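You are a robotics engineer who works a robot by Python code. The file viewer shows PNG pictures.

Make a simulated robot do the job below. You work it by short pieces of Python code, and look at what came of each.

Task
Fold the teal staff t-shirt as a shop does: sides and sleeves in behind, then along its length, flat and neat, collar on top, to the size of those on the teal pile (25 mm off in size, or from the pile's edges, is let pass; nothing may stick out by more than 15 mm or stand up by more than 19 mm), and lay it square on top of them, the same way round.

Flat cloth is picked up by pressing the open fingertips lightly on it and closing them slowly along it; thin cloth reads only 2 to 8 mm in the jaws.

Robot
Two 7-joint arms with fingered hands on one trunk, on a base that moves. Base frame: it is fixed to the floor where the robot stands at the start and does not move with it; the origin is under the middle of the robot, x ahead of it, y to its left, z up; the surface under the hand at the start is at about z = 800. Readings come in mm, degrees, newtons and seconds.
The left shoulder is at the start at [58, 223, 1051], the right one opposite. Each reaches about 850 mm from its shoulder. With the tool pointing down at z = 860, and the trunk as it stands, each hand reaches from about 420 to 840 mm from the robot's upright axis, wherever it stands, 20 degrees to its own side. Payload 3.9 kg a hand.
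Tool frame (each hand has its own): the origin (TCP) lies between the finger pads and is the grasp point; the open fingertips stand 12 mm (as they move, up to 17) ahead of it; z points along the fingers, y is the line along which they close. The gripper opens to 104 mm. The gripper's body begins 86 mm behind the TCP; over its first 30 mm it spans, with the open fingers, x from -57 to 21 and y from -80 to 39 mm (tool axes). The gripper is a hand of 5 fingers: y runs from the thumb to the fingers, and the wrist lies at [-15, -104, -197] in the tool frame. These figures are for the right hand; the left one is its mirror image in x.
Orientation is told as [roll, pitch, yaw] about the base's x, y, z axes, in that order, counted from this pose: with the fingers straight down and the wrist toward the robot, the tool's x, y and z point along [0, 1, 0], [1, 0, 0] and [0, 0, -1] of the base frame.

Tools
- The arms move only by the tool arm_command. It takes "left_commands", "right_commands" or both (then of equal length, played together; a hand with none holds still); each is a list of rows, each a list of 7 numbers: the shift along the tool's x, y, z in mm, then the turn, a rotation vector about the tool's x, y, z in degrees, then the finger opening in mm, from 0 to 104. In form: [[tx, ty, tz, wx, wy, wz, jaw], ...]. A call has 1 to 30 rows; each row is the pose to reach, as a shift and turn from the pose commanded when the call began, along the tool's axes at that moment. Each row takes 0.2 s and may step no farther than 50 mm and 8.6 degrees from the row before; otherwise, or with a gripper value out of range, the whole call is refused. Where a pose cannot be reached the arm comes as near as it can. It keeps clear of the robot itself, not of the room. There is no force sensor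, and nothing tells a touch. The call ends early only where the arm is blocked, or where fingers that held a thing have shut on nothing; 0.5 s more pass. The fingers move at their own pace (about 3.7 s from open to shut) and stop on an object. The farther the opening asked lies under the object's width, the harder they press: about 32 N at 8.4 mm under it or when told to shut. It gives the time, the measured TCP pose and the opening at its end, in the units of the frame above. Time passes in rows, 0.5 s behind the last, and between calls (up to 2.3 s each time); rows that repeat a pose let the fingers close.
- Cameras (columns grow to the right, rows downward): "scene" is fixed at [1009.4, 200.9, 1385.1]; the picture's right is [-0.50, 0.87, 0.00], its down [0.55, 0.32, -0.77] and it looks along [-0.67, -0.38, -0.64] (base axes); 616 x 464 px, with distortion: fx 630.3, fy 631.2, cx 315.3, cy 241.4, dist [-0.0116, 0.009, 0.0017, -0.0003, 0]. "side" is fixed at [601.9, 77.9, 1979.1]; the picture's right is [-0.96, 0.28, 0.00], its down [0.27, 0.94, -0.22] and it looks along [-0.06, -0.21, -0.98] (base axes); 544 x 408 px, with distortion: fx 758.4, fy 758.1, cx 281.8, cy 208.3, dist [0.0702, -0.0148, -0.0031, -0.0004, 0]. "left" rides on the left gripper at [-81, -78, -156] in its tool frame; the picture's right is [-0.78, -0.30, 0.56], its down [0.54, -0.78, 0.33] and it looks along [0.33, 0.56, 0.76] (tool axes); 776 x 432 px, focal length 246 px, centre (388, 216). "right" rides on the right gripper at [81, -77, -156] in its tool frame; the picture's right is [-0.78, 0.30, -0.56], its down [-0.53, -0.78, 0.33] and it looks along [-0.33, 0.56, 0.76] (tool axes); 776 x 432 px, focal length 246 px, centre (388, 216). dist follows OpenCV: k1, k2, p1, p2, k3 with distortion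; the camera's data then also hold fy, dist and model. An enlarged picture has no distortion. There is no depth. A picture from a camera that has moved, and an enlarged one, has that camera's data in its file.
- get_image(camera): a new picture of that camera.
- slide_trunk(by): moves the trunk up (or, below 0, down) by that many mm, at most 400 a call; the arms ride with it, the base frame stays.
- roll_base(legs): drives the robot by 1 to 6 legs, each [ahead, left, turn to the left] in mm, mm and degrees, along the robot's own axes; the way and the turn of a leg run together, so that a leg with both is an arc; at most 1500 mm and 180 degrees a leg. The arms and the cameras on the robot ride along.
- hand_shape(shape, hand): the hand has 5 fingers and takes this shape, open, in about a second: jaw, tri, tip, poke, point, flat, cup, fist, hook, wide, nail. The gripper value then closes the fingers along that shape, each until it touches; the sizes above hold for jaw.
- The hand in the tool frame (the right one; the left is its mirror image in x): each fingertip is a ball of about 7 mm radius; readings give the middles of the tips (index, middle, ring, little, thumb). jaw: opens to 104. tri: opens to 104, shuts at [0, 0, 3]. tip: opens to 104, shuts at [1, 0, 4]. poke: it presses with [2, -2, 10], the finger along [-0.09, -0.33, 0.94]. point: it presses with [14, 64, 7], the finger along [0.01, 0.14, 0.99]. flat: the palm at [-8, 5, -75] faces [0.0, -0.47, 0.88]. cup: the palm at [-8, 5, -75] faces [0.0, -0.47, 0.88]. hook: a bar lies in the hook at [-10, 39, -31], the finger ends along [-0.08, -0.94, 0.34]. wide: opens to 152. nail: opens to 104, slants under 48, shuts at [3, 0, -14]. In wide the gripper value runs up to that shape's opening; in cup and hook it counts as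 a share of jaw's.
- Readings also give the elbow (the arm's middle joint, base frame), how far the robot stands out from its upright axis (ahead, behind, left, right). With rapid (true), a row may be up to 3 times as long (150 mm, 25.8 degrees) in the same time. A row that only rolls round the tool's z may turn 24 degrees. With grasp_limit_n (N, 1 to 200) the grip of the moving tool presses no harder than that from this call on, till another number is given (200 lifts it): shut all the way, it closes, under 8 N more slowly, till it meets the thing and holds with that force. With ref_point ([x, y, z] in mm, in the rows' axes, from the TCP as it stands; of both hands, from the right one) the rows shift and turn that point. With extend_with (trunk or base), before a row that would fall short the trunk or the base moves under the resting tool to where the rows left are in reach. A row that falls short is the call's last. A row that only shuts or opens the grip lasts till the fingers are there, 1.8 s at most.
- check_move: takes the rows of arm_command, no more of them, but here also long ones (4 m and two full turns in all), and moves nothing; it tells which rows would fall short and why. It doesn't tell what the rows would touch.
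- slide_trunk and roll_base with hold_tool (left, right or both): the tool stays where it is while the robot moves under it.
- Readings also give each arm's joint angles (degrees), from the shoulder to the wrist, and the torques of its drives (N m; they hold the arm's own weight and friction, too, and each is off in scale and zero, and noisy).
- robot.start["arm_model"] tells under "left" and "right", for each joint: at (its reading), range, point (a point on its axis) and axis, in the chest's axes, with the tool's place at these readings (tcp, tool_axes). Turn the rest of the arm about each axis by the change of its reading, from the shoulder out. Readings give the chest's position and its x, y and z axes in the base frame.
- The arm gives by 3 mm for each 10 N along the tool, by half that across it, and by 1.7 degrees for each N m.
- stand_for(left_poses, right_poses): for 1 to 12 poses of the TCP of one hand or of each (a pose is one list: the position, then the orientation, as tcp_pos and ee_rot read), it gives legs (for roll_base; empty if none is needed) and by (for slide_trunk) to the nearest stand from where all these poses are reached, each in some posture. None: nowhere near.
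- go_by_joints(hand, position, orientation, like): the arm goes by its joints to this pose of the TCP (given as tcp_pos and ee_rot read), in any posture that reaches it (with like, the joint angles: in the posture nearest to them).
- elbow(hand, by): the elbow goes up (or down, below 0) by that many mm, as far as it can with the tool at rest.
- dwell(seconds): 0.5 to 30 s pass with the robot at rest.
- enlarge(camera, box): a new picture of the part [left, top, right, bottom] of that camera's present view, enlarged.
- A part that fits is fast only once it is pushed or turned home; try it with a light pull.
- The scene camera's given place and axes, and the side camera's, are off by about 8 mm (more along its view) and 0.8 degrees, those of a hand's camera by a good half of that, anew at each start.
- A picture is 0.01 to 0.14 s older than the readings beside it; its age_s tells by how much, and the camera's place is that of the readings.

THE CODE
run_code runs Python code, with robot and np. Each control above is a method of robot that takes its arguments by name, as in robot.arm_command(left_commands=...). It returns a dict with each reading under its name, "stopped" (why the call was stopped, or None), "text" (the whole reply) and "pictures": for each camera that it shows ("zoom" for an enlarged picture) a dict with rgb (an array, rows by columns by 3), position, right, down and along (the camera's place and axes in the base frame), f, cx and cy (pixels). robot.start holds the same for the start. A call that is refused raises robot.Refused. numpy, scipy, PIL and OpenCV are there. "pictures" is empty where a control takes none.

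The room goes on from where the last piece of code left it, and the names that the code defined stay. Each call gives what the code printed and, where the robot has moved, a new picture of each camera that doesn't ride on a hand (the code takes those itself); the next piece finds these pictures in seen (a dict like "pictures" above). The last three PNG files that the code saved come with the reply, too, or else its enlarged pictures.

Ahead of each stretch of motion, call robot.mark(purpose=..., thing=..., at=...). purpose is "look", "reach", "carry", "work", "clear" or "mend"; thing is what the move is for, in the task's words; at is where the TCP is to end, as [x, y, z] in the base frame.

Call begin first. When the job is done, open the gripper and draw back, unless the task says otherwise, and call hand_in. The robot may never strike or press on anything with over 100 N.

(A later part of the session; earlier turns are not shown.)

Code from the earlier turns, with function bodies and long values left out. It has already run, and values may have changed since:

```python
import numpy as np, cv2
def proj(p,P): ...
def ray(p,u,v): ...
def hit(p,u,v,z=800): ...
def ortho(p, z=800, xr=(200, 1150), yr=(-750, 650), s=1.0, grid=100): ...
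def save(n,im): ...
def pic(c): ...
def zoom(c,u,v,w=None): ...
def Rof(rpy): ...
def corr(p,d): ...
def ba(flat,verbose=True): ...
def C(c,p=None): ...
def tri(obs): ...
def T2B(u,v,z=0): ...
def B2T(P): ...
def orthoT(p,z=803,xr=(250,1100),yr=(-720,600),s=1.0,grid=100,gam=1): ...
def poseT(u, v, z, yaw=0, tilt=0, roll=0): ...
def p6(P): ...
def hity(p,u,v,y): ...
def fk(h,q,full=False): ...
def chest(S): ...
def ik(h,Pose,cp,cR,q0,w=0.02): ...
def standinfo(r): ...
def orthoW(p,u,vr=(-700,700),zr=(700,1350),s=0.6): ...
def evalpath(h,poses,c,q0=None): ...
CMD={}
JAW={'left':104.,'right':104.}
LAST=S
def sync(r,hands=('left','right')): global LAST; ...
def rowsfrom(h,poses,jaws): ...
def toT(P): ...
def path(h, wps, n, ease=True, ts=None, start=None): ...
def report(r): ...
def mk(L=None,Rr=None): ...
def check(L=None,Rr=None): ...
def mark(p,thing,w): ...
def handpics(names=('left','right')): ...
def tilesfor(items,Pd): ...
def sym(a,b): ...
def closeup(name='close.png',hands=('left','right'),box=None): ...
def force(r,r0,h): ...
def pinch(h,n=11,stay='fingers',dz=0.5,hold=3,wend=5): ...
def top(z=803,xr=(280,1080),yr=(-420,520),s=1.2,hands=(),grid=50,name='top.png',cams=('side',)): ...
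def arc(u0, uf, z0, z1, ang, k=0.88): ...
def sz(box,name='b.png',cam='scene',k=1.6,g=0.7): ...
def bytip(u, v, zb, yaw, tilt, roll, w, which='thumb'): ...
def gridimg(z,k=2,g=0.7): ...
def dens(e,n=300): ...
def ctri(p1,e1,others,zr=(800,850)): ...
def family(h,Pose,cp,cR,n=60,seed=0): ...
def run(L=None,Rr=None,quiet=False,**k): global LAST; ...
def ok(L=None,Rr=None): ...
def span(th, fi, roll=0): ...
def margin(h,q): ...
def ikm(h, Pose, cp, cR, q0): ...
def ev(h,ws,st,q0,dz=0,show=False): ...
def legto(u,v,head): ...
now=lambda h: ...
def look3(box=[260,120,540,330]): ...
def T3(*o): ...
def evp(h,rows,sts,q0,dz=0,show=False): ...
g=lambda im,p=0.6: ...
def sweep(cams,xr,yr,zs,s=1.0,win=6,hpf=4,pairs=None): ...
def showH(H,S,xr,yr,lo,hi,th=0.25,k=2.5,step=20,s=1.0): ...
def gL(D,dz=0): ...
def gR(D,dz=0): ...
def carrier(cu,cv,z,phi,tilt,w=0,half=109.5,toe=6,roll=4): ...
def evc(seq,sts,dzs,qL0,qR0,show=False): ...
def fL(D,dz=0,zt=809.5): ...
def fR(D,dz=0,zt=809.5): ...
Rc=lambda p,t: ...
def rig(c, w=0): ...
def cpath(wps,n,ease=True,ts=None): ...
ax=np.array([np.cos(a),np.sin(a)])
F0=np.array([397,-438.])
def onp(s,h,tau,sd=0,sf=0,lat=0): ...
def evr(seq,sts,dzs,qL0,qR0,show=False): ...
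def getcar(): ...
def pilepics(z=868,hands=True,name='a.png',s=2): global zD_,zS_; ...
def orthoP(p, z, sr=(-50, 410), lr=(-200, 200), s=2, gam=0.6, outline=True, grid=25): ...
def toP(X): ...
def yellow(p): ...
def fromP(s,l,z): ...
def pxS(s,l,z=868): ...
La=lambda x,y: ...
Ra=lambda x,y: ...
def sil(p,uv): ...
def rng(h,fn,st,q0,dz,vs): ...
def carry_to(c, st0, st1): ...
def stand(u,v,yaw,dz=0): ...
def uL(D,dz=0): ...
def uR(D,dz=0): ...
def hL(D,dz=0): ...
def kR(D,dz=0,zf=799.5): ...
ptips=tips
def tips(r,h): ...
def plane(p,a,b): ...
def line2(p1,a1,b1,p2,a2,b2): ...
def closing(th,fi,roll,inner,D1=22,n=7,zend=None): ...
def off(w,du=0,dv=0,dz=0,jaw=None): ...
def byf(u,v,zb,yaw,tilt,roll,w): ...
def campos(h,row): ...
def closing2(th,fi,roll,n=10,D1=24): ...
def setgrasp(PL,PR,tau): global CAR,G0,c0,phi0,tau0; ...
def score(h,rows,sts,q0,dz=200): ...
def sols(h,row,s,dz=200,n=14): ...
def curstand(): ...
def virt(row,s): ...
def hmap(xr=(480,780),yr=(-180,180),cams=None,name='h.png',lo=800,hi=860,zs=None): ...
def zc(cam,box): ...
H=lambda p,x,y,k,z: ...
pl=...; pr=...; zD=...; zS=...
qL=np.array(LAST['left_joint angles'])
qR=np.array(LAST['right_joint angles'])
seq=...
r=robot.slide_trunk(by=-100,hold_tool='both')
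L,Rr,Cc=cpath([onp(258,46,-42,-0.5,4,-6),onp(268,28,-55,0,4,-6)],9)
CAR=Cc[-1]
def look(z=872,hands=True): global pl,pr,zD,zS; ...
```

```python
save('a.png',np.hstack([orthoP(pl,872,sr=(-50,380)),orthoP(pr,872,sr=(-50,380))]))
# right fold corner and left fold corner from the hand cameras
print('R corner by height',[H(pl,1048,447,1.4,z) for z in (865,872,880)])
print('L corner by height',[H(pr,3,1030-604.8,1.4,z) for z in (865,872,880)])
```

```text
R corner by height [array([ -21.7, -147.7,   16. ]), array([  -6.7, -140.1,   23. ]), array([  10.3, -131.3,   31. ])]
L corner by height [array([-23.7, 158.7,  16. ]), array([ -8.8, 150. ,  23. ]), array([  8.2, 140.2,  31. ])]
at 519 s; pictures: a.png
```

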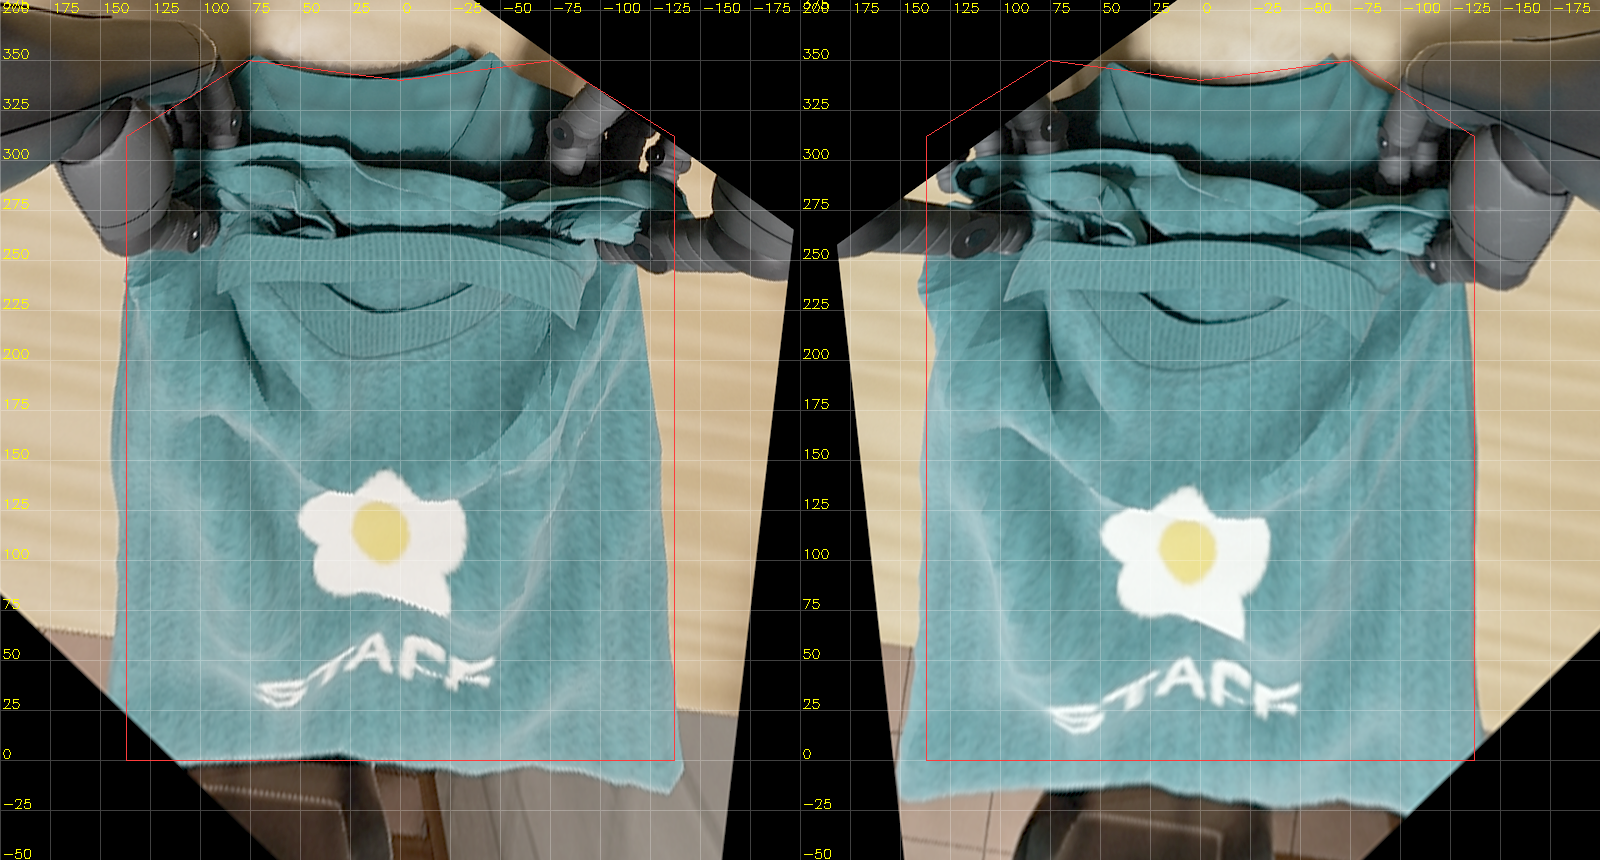

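```python
def PT(s,l,h): p=F0+ax*s+l*np.array([-ax[1],ax[0]]);return np.array([p[0],p[1],849+h])
def tipsP(h,row): return np.array([toP(t) for t in ptips(h,row)])
def thumbrow(h,S,yaw,tilt,roll,w):
    row=[0,0,0,yaw,tilt,roll,w];t=ptips(h,row)[4];return [*(PT(*S)-t),yaw,tilt,roll,w]
L0,R0_,Cc=cpath([onp(276,28,-55,0,3,-7)],3)
print(tipsP('left',[*L0[-1][:6],10]),tipsP('right',[*R0_[-1][:6],13.5]),L0[-1],R0_[-1])
rows={}
for h,A,w0,end in(('left',L0,10,(3,-8,-7)),('right',R0_,13.5,(11,-8,7))):
    t0=tipsP(h,[*A[-1][:6],w0])[4];o0=A[-1][3:6];rr=[]
    n=12
    for i in range(1,n+1):
        t=i/n;k=min(1,t*1.25);o=o0+(np.array(end)-o0)*k;w=w0+(62-w0)*t**1.3
        rr.append(thumbrow(h,[t0[0],t0[1],t0[2]+(17-t0[2])*max(0,(t-0.35)/0.65)],*o,w))
    rows[h]=np.array(rr)
    for r_ in rr: T=tipsP(h,r_);print(h,np.round(r_),T[:4,2].min().round(),T[1].round(),T[4].round())
ok(np.vstack([L0,rows['left']]),np.vstack([R0_,rows['right']]))
```

```text
[[282.9  85.6  10.2]
 [282.4 102.3   7.1]
 [285.7 118.5   5.6]
 [296.5 134.7   8.8]
 [269.2  94.9  29.9]] [[ 278.   -99.3    8.8]
 [ 277.3 -116.     5.6]
 [ 280.8 -132.2    4.1]
 [ 291.7 -148.5    7.5]
 [ 262.2 -109.2   31.3]] [ 662.5178584  -311.13239722  877.           -5.86444416  -53.79760015  -17.81751594    0.        ] [ 681.07378811 -511.49137134  877.           20.19464856  -53.75261384   18.14647291    0.        ]
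left [ 664. -311.  877.   -5.  -49.  -17.   12.] 5.0 [286. 102.   7.] [269.  95.  30.]
left [ 666. -311.  877.   -4.  -44.  -16.   15.] 5.0 [290. 102.   6.] [269.  95.  30.]
left [ 668. -311.  877.   -3.  -39.  -14.   19.] 5.0 [294. 101.   6.] [269.  95.  30.]
left [ 670. -311.  877.   -2.  -35.  -13.   22.] 5.0 [299. 101.   6.] [269.  95.  30.]
left [ 672. -311.  876.   -1.  -30.  -12.   27.] 5.0 [305. 100.   5.] [269.  95.  29.]
left [ 675. -311.  875.   -0.  -25.  -11.   31.] 4.0 [310. 100.   4.] [269.  95.  27.]
left [ 678. -310.  875.    1.  -20.  -10.   36.] 4.0 [317. 100.   4.] [269.  95.  25.]
left [ 681. -310.  874.    2.  -16.   -9.   41.] 6.0 [323. 100.   6.] [269.  95.  24.]
left [ 683. -309.  875.    2.  -11.   -8.   46.] 8.0 [329. 101.   8.] [269.  95.  22.]
left [ 686. -309.  874.    3.   -8.   -7.   51.] 8.0 [335. 101.   8.] [269.  95.  20.]
left [ 689. -309.  872.    3.   -8.   -7.   56.] 6.0 [340. 101.   6.] [269.  95.  19.]
left [ 692. -309.  870.    3.   -8.   -7.   62.] 3.0 [346. 100.   3.] [269.  95.  17.]
right [ 683. -511.  877.   19.  -49.   17.   15.] 4.0 [ 281. -116.    6.] [ 262. -109.   31.]
right [ 684. -511.  877.   18.  -44.   16.   18.] 4.0 [ 285. -115.    5.] [ 262. -109.   31.]
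right [ 686. -510.  878.   17.  -39.   15.   21.] 4.0 [ 289. -115.    5.] [ 262. -109.   31.]
right [ 688. -510.  878.   16.  -35.   14.   25.] 5.0 [ 294. -114.    5.] [ 262. -109.   31.]
right [ 691. -509.  877.   15.  -30.   12.   29.] 5.0 [ 300. -114.    5.] [ 262. -109.   30.]
right [ 693. -509.  876.   14.  -25.   11.   33.] 4.0 [ 305. -114.    4.] [ 262. -109.   28.]
right [ 696. -509.  875.   13.  -20.   10.   38.] 5.0 [ 311. -114.    5.] [ 262. -109.   26.]
right [ 699. -509.  875.   13.  -16.    9.   42.] 6.0 [ 317. -115.    6.] [ 262. -109.   24.]
right [ 701. -508.  875.   12.  -11.    8.   47.] 8.0 [ 323. -115.    8.] [ 262. -109.   22.]
right [ 704. -508.  874.   11.   -8.    7.   52.] 8.0 [ 328. -115.    8.] [ 262. -109.   21.]
right [ 706. -508.  872.   11.   -8.    7.   57.] 6.0 [ 334. -115.    6.] [ 262. -109.   19.]
right [ 709. -507.  870.   11.   -8.    7.   62.] 3.0 [ 339. -115.    3.] [ 262. -109.   17.]
every row is in reach
at 519 s; pictures: scene, side
```

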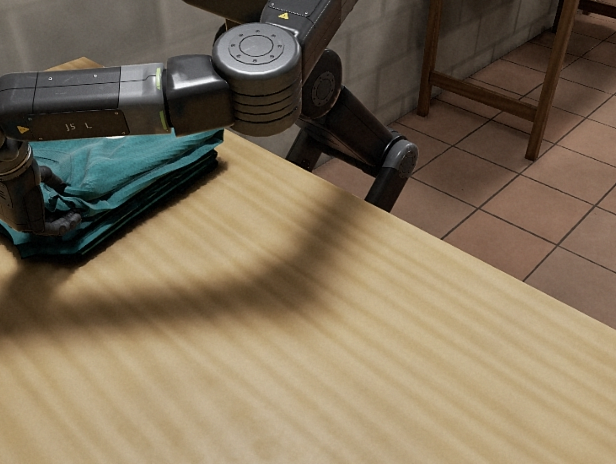

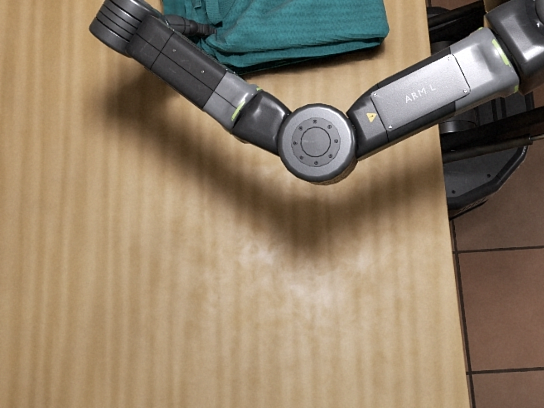

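```python
L0,R0_,Cc=cpath([onp(276,30,-55,0,3,-7)],3)
rows={}
for h,A,w0,end in(('left',L0,10,(3,-4,-7)),('right',R0_,13.5,(11,-4,7))):
    t0=tipsP(h,[*A[-1][:6],w0])[4];o0=A[-1][3:6];rr=[];n=12
    for i in range(1,n+1):
        t=i/n;k=min(1,t*1.2);o=o0+(np.array(end)-o0)*k;w=w0+(62-w0)*t**1.3
        rr.append(thumbrow(h,[t0[0],t0[1],t0[2]+(18-t0[2])*max(0,(t-0.35)/0.65)],*o,w))
    rows[h]=np.array(rr);print([tipsP(h,r_)[:4,2].min() for r_ in rr])
run(L0,R0_,quiet=True);CAR=Cc[-1]
mark('clear','teal staff t-shirt',rows['right'][-1])
run(rows['left'],rows['right']);look()
```

```text
[np.float64(7.5), np.float64(7.1), np.float64(7.0), np.float64(7.4), np.float64(7.0), np.float64(6.9), np.float64(7.4), np.float64(8.7), np.float64(10.9), np.float64(14.1), np.float64(11.9), np.float64(9.8)]
[np.float64(6.2), np.float64(6.2), np.float64(6.4), np.float64(7.3), np.float64(7.1), np.float64(7.0), np.float64(7.7), np.float64(9.0), np.float64(11.3), np.float64(14.4), np.float64(12.1), np.float64(9.8)]
t 523.3 stopped None base [ 184.5 -401.6] -0.1 chest [77.2, -427.0, 1155.9]
left meas [ 692.  -309.8  873.5    3.    -3.9   -7. ] cmd [ 691.6 -308.7  873.7    3.    -4.    -7. ] w 61.6 
   tipbottom [860.9 858.3 860.9 870.9 865.8] tq [12.7, 0.65, 9.96, 0.51, -0.33, 0.26, 0.01] q [ 79.  36. -87. 106.  47. -74.  80.]
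right meas [ 709.3 -508.4  872.5   11.1   -4.1    7. ] cmd [ 709.  -507.2  873.7   11.    -4.     7. ] w 63.0 
   tipbottom [859.4 856.8 858.9 869.4 865.3] tq [16.32, 0.13, 6.78, 1.21, -0.46, 0.35, 0.23] q [ 86.  40. -95. 102.  57. -58.  63.]
at 525 s; pictures: scene, side, a.png, b.png, c.png
```

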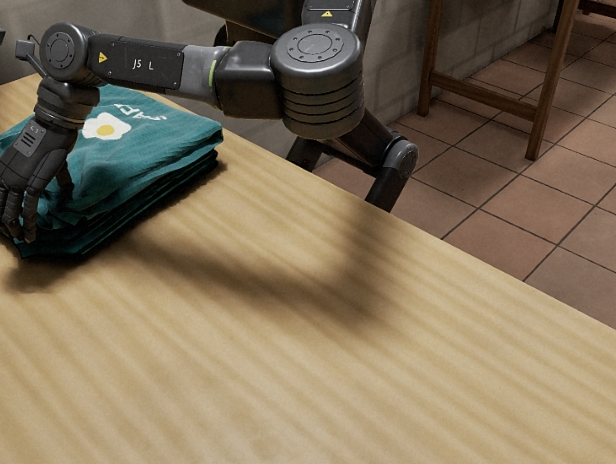

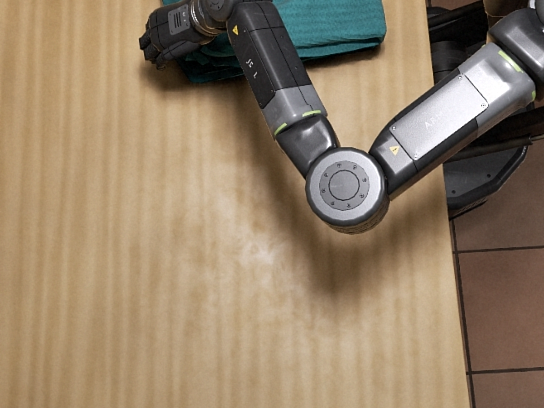

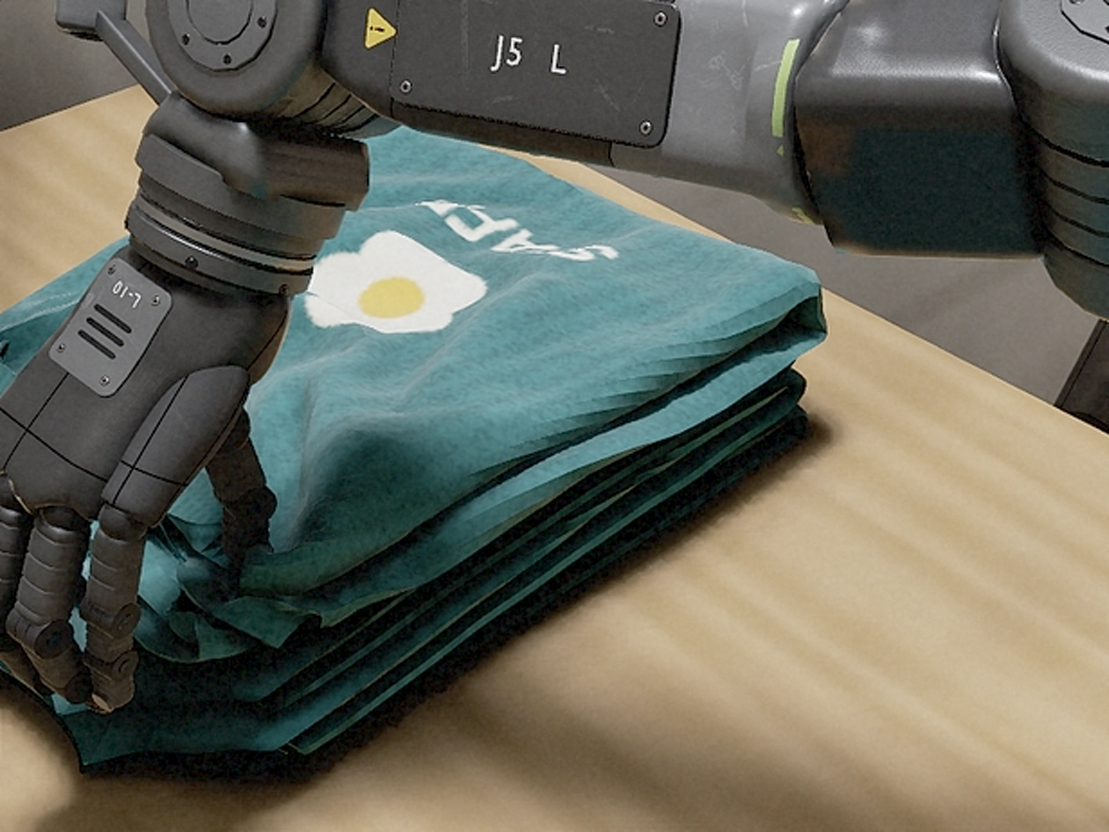

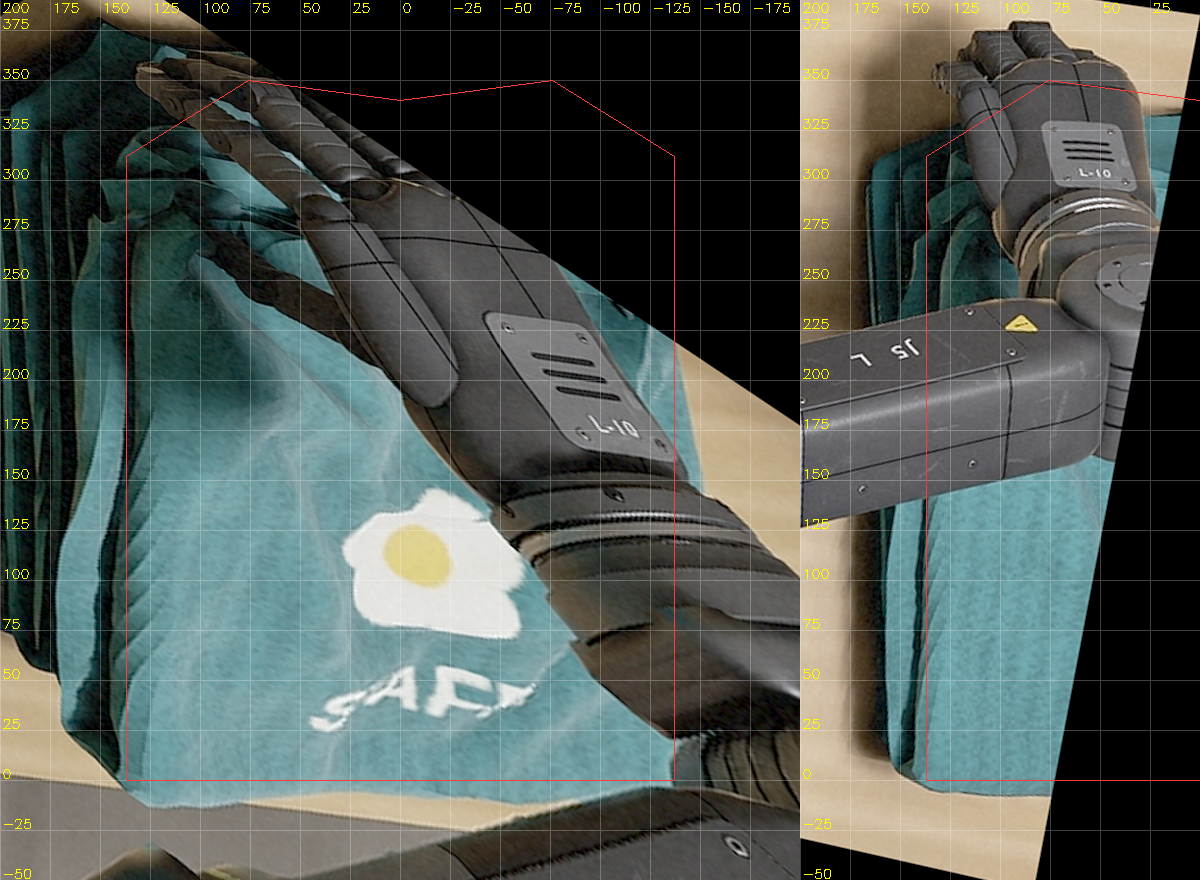

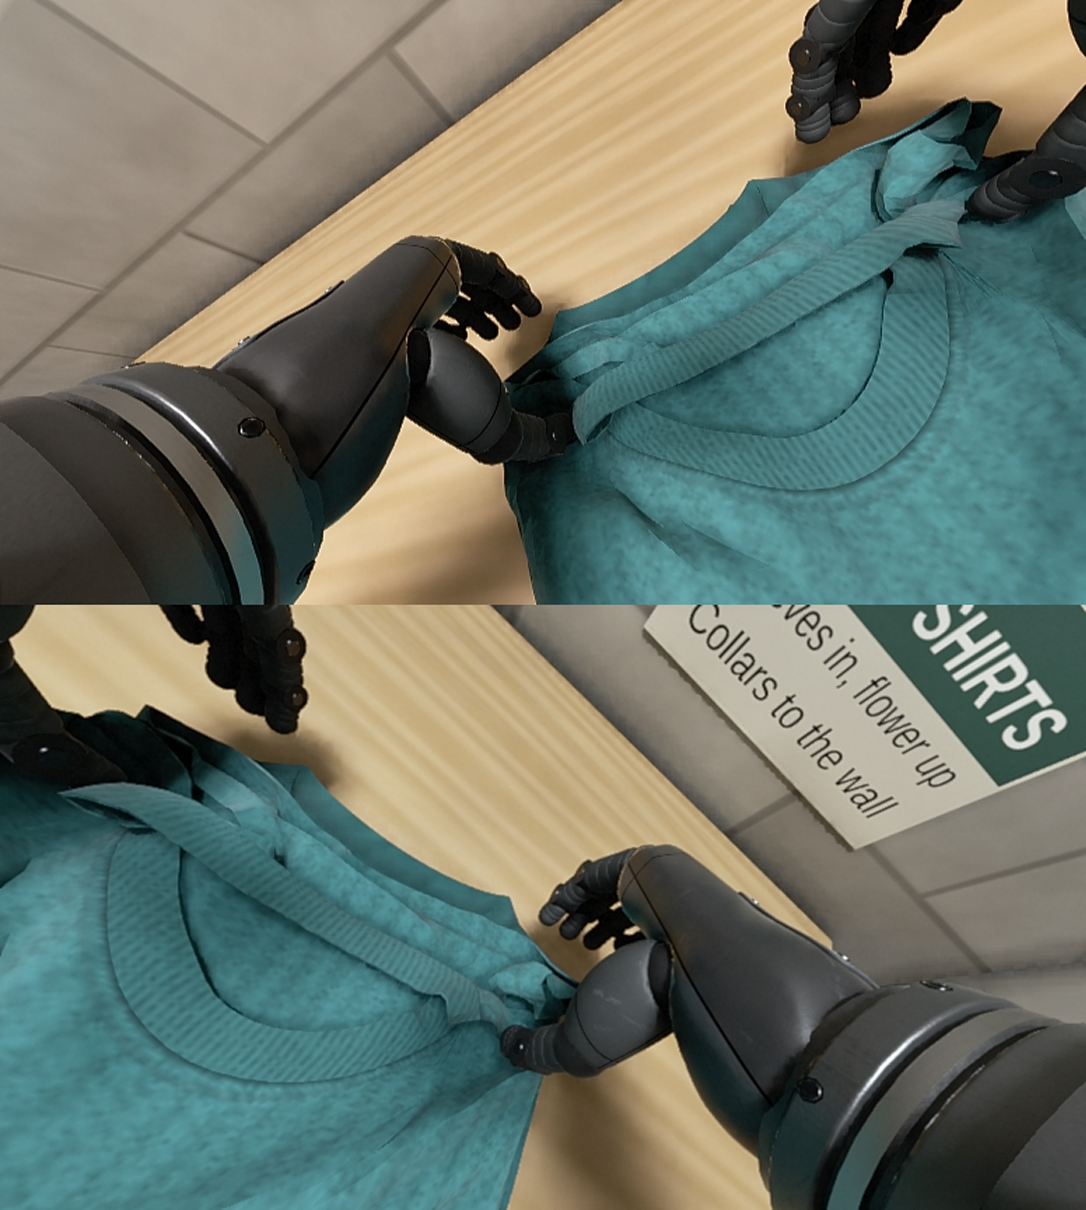

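```python
def hz(cam,box,name,k=1.8,gam=0.6):
    a=C(cam,robot.enlarge(camera=cam,box=box)['pictures']['zoom']);save(name,cv2.resize(g(a['rgb'],gam),None,fx=k,fy=k,interpolation=cv2.INTER_CUBIC));return a
a1=hz('left',[520,30,776,222],'a.png');a2=hz('right',[0,50,256,242],'b.png')
save('c.png',np.hstack([orthoP(pl,872,sr=(150,380),lr=(-160,160),s=2.6),orthoP(pr,872,sr=(150,380),lr=(-160,160),s=2.6)]))
```

```text
at 526 s; pictures: a.png, b.png, c.png
```

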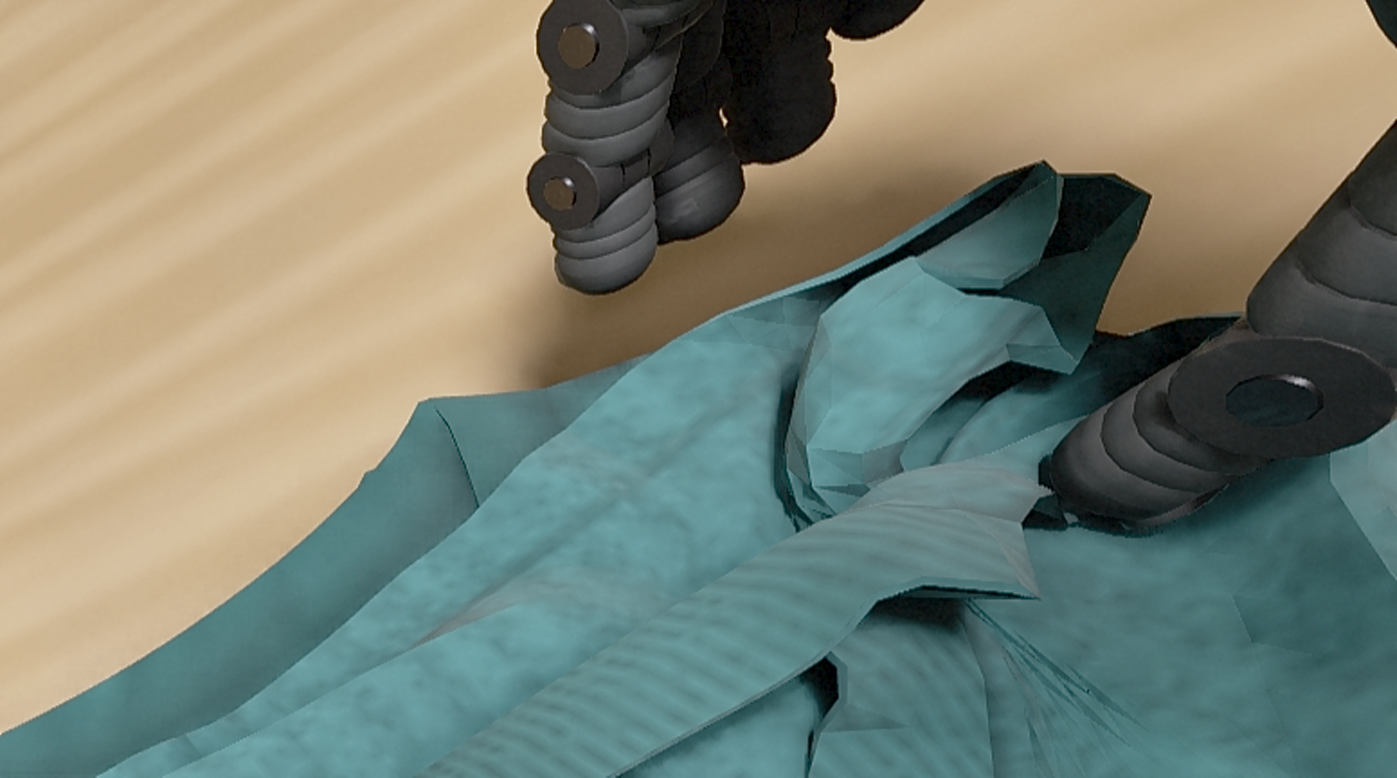

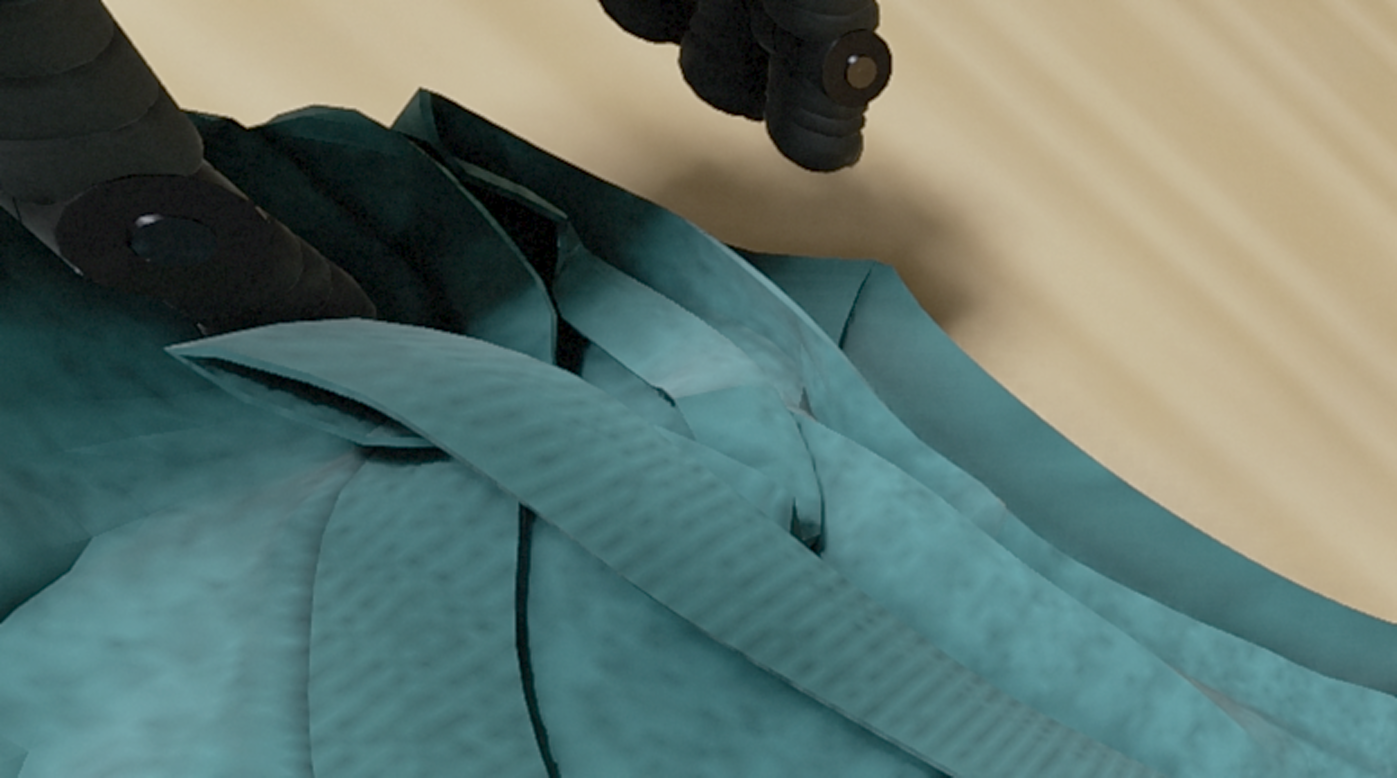

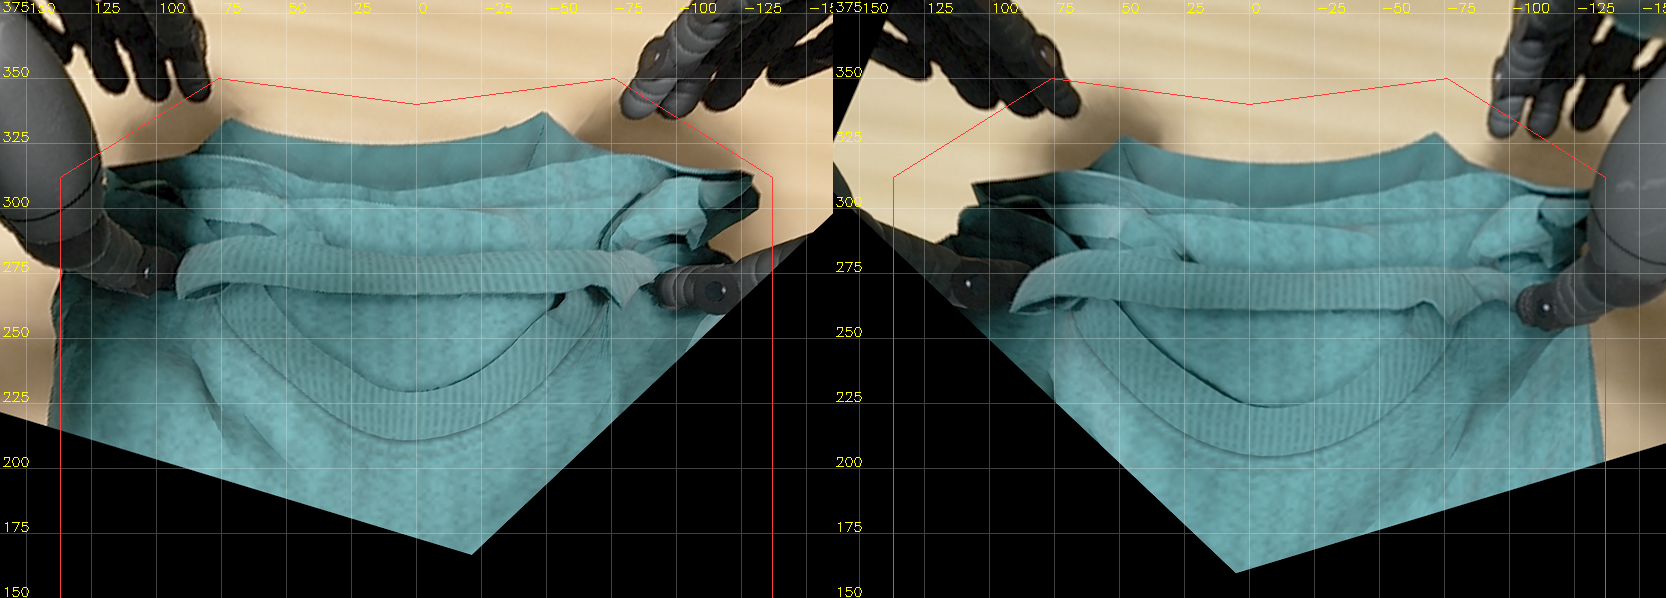

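```python
def cur(h): return [*toT(CMD[h]),JAW[h]]
def tpath(h,wps,n,ease=True):
    # wps: [s,lat,hb(thumb bottom),yaw,tilt,roll,w]
    return path(h,[thumbrow(h,w[:3],*w[3:]) for w in wps],n,ease=ease)
tl=tipsP('left',cur('left'))[4];tr=tipsP('right',cur('right'))[4];print(tl,tr)
L=tpath('left',[[tl[0]+20,tl[1]+2,17,3,0,-7,66]],6);Rr=tpath('right',[[tr[0]+24,tr[1]-1,17,11,0,7,66]],6)
mark('work','teal staff t-shirt: smooth the shoulders and collar',Rr[-1])
run(L,Rr)
def look2(z=872):
    global zS,zD,pl,pr
    zS=zc('scene',[0,50,300,275]);zD=zc('side',[130,0,410,140]);pl=pic('left');pr=pic('right')
    save('a.png',np.hstack([cv2.resize(g(zS['rgb'],0.65),None,fx=880/462,fy=880/462,interpolation=cv2.INTER_CUBIC)[:880],orthoP(zD,z,sr=(-50,390),lr=(0,200))]))
    save('b.png',np.hstack([orthoP(pl,z,sr=(130,390),lr=(-160,160),s=2.6),orthoP(pr,z,sr=(130,390),lr=(-160,160),s=2.6)]))
    save('c.png',cv2.resize(np.vstack([g(pl['rgb'],0.7),g(pr['rgb'],0.7)]),None,fx=1.4,fy=1.4,interpolation=cv2.INTER_CUBIC))
look2()
```

```text
[269.2  94.9  18. ] [ 262.2 -109.2   18. ]
t 527.4 stopped None base [ 184.5 -401.6] -0.1 chest [77.5, -427.2, 1155.0]
left meas [ 712.9 -304.8  874.3    3.    -0.3   -6.9] cmd [ 713.1 -304.2  875.3    3.    -0.    -7. ] w 68.2 
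   tipbottom [863.8 861.4 863.9 874.2 865.3] tq [13.16, 1.55, 10.81, 0.66, -0.4, 0.42, 0.01] q [ 79.  36. -87. 105.  43. -72.  80.]
right meas [ 735.8 -505.9  874.4   11.1    0.1    6.9] cmd [ 734.8 -505.   875.3   11.    -0.     7. ] w 65.9 
   tipbottom [863.4 862.8 864.2 874.4 864.3] tq [16.43, -0.85, 7.15, 1.02, -0.4, 0.48, 0.18] q [ 86.  39. -96.  98.  54. -54.  63.]
at 528 s; pictures: scene, side, a.png, b.png, c.png
```

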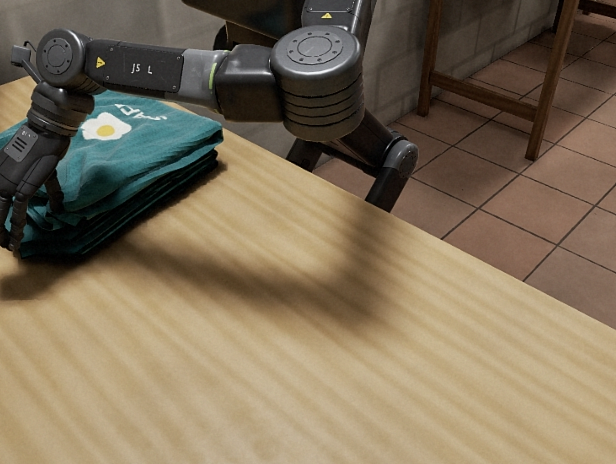

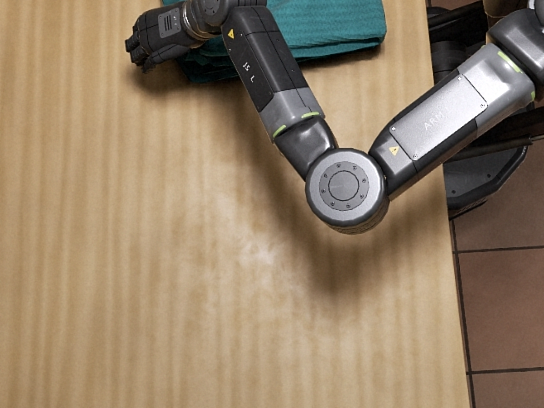

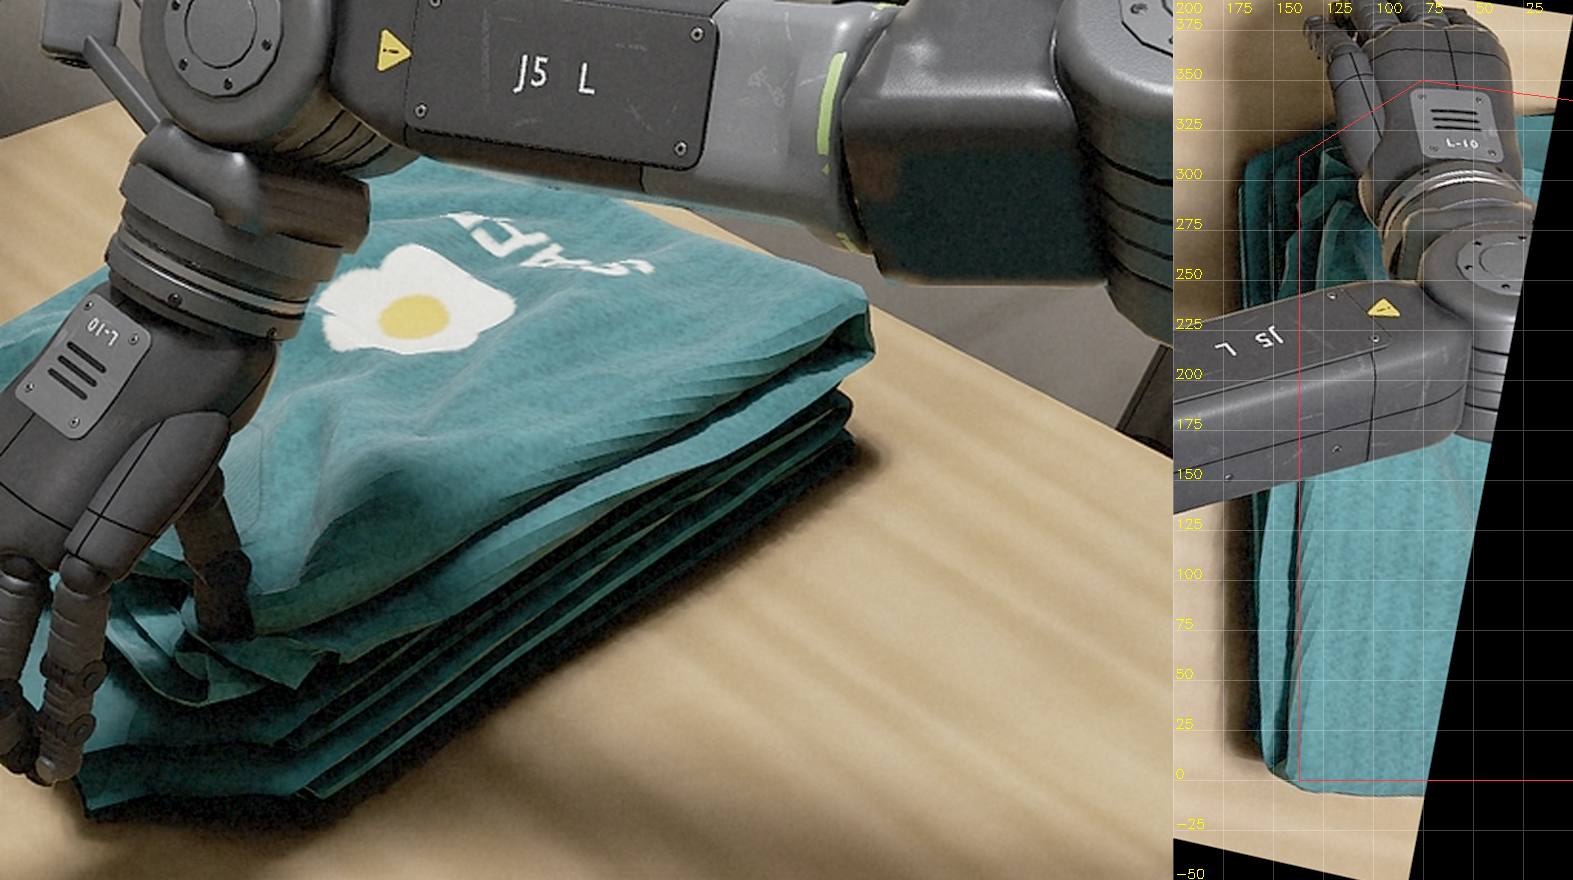

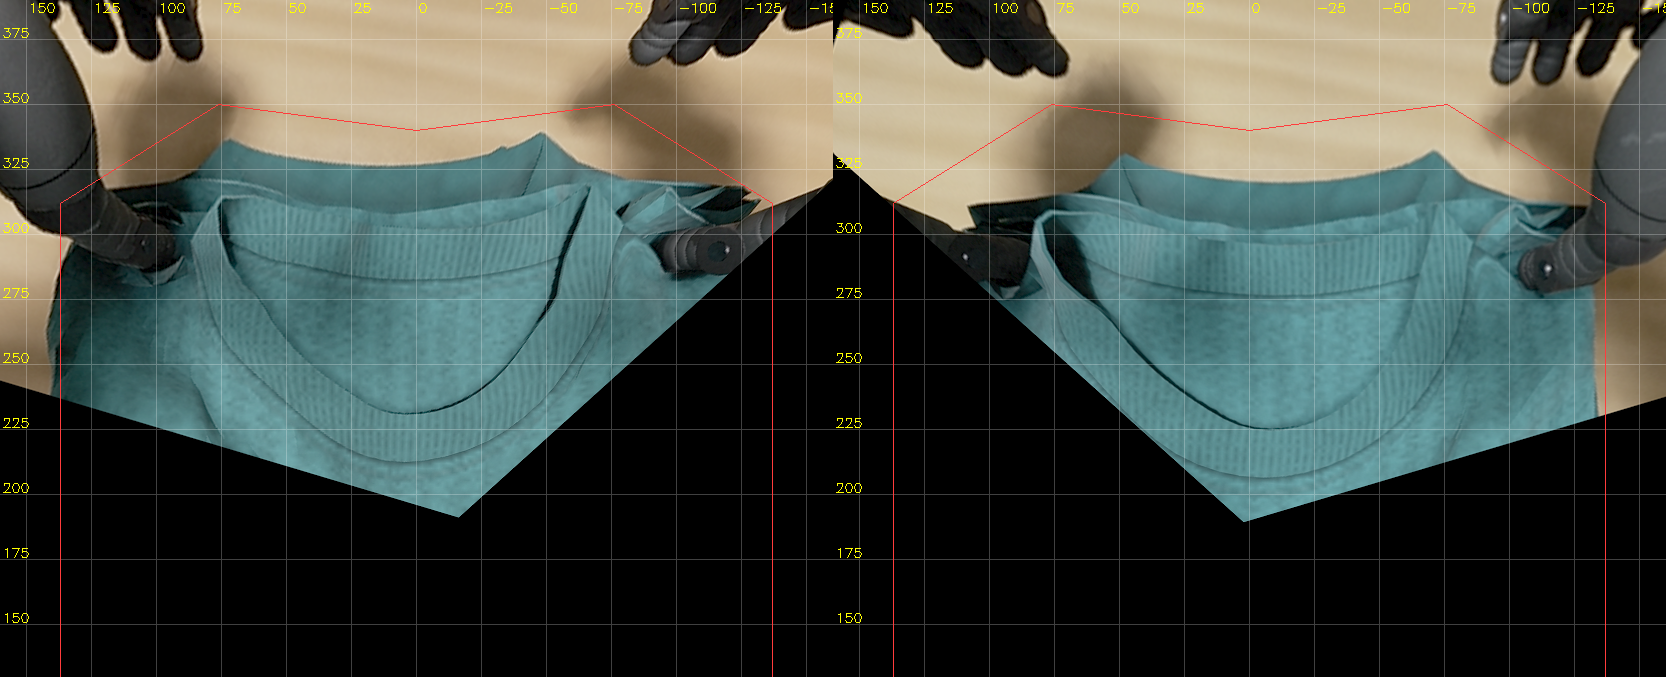

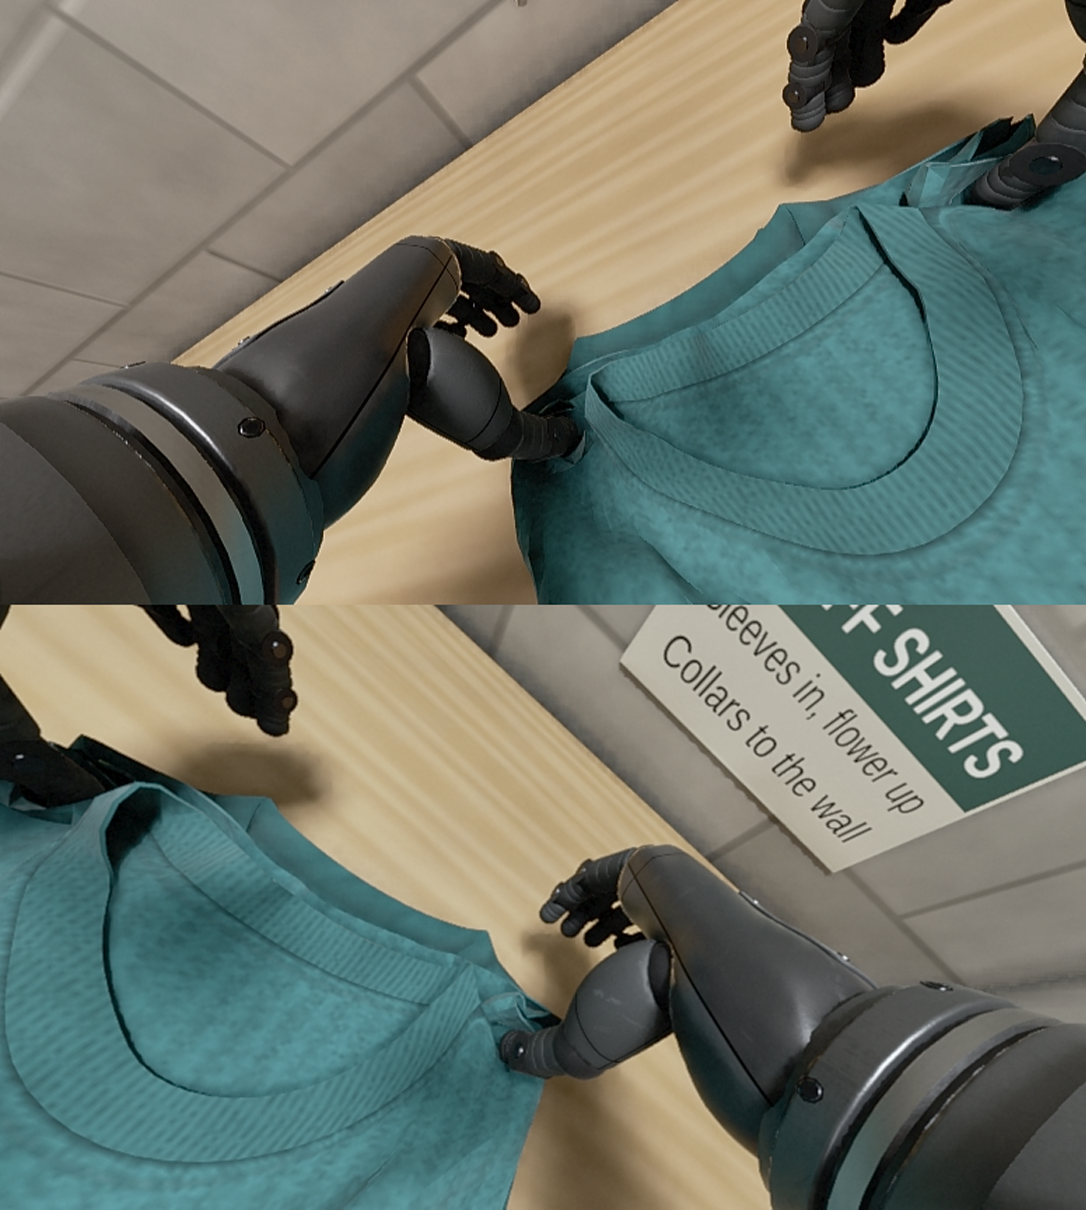

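```python
a1=hz('left',[580,40,776,187],'a.png');a2=hz('right',[0,50,200,200],'b.png');a3=hz('right',[300,240,440,345],'c.png')
```

```text
at 528 s; pictures: a.png, b.png, c.png
```

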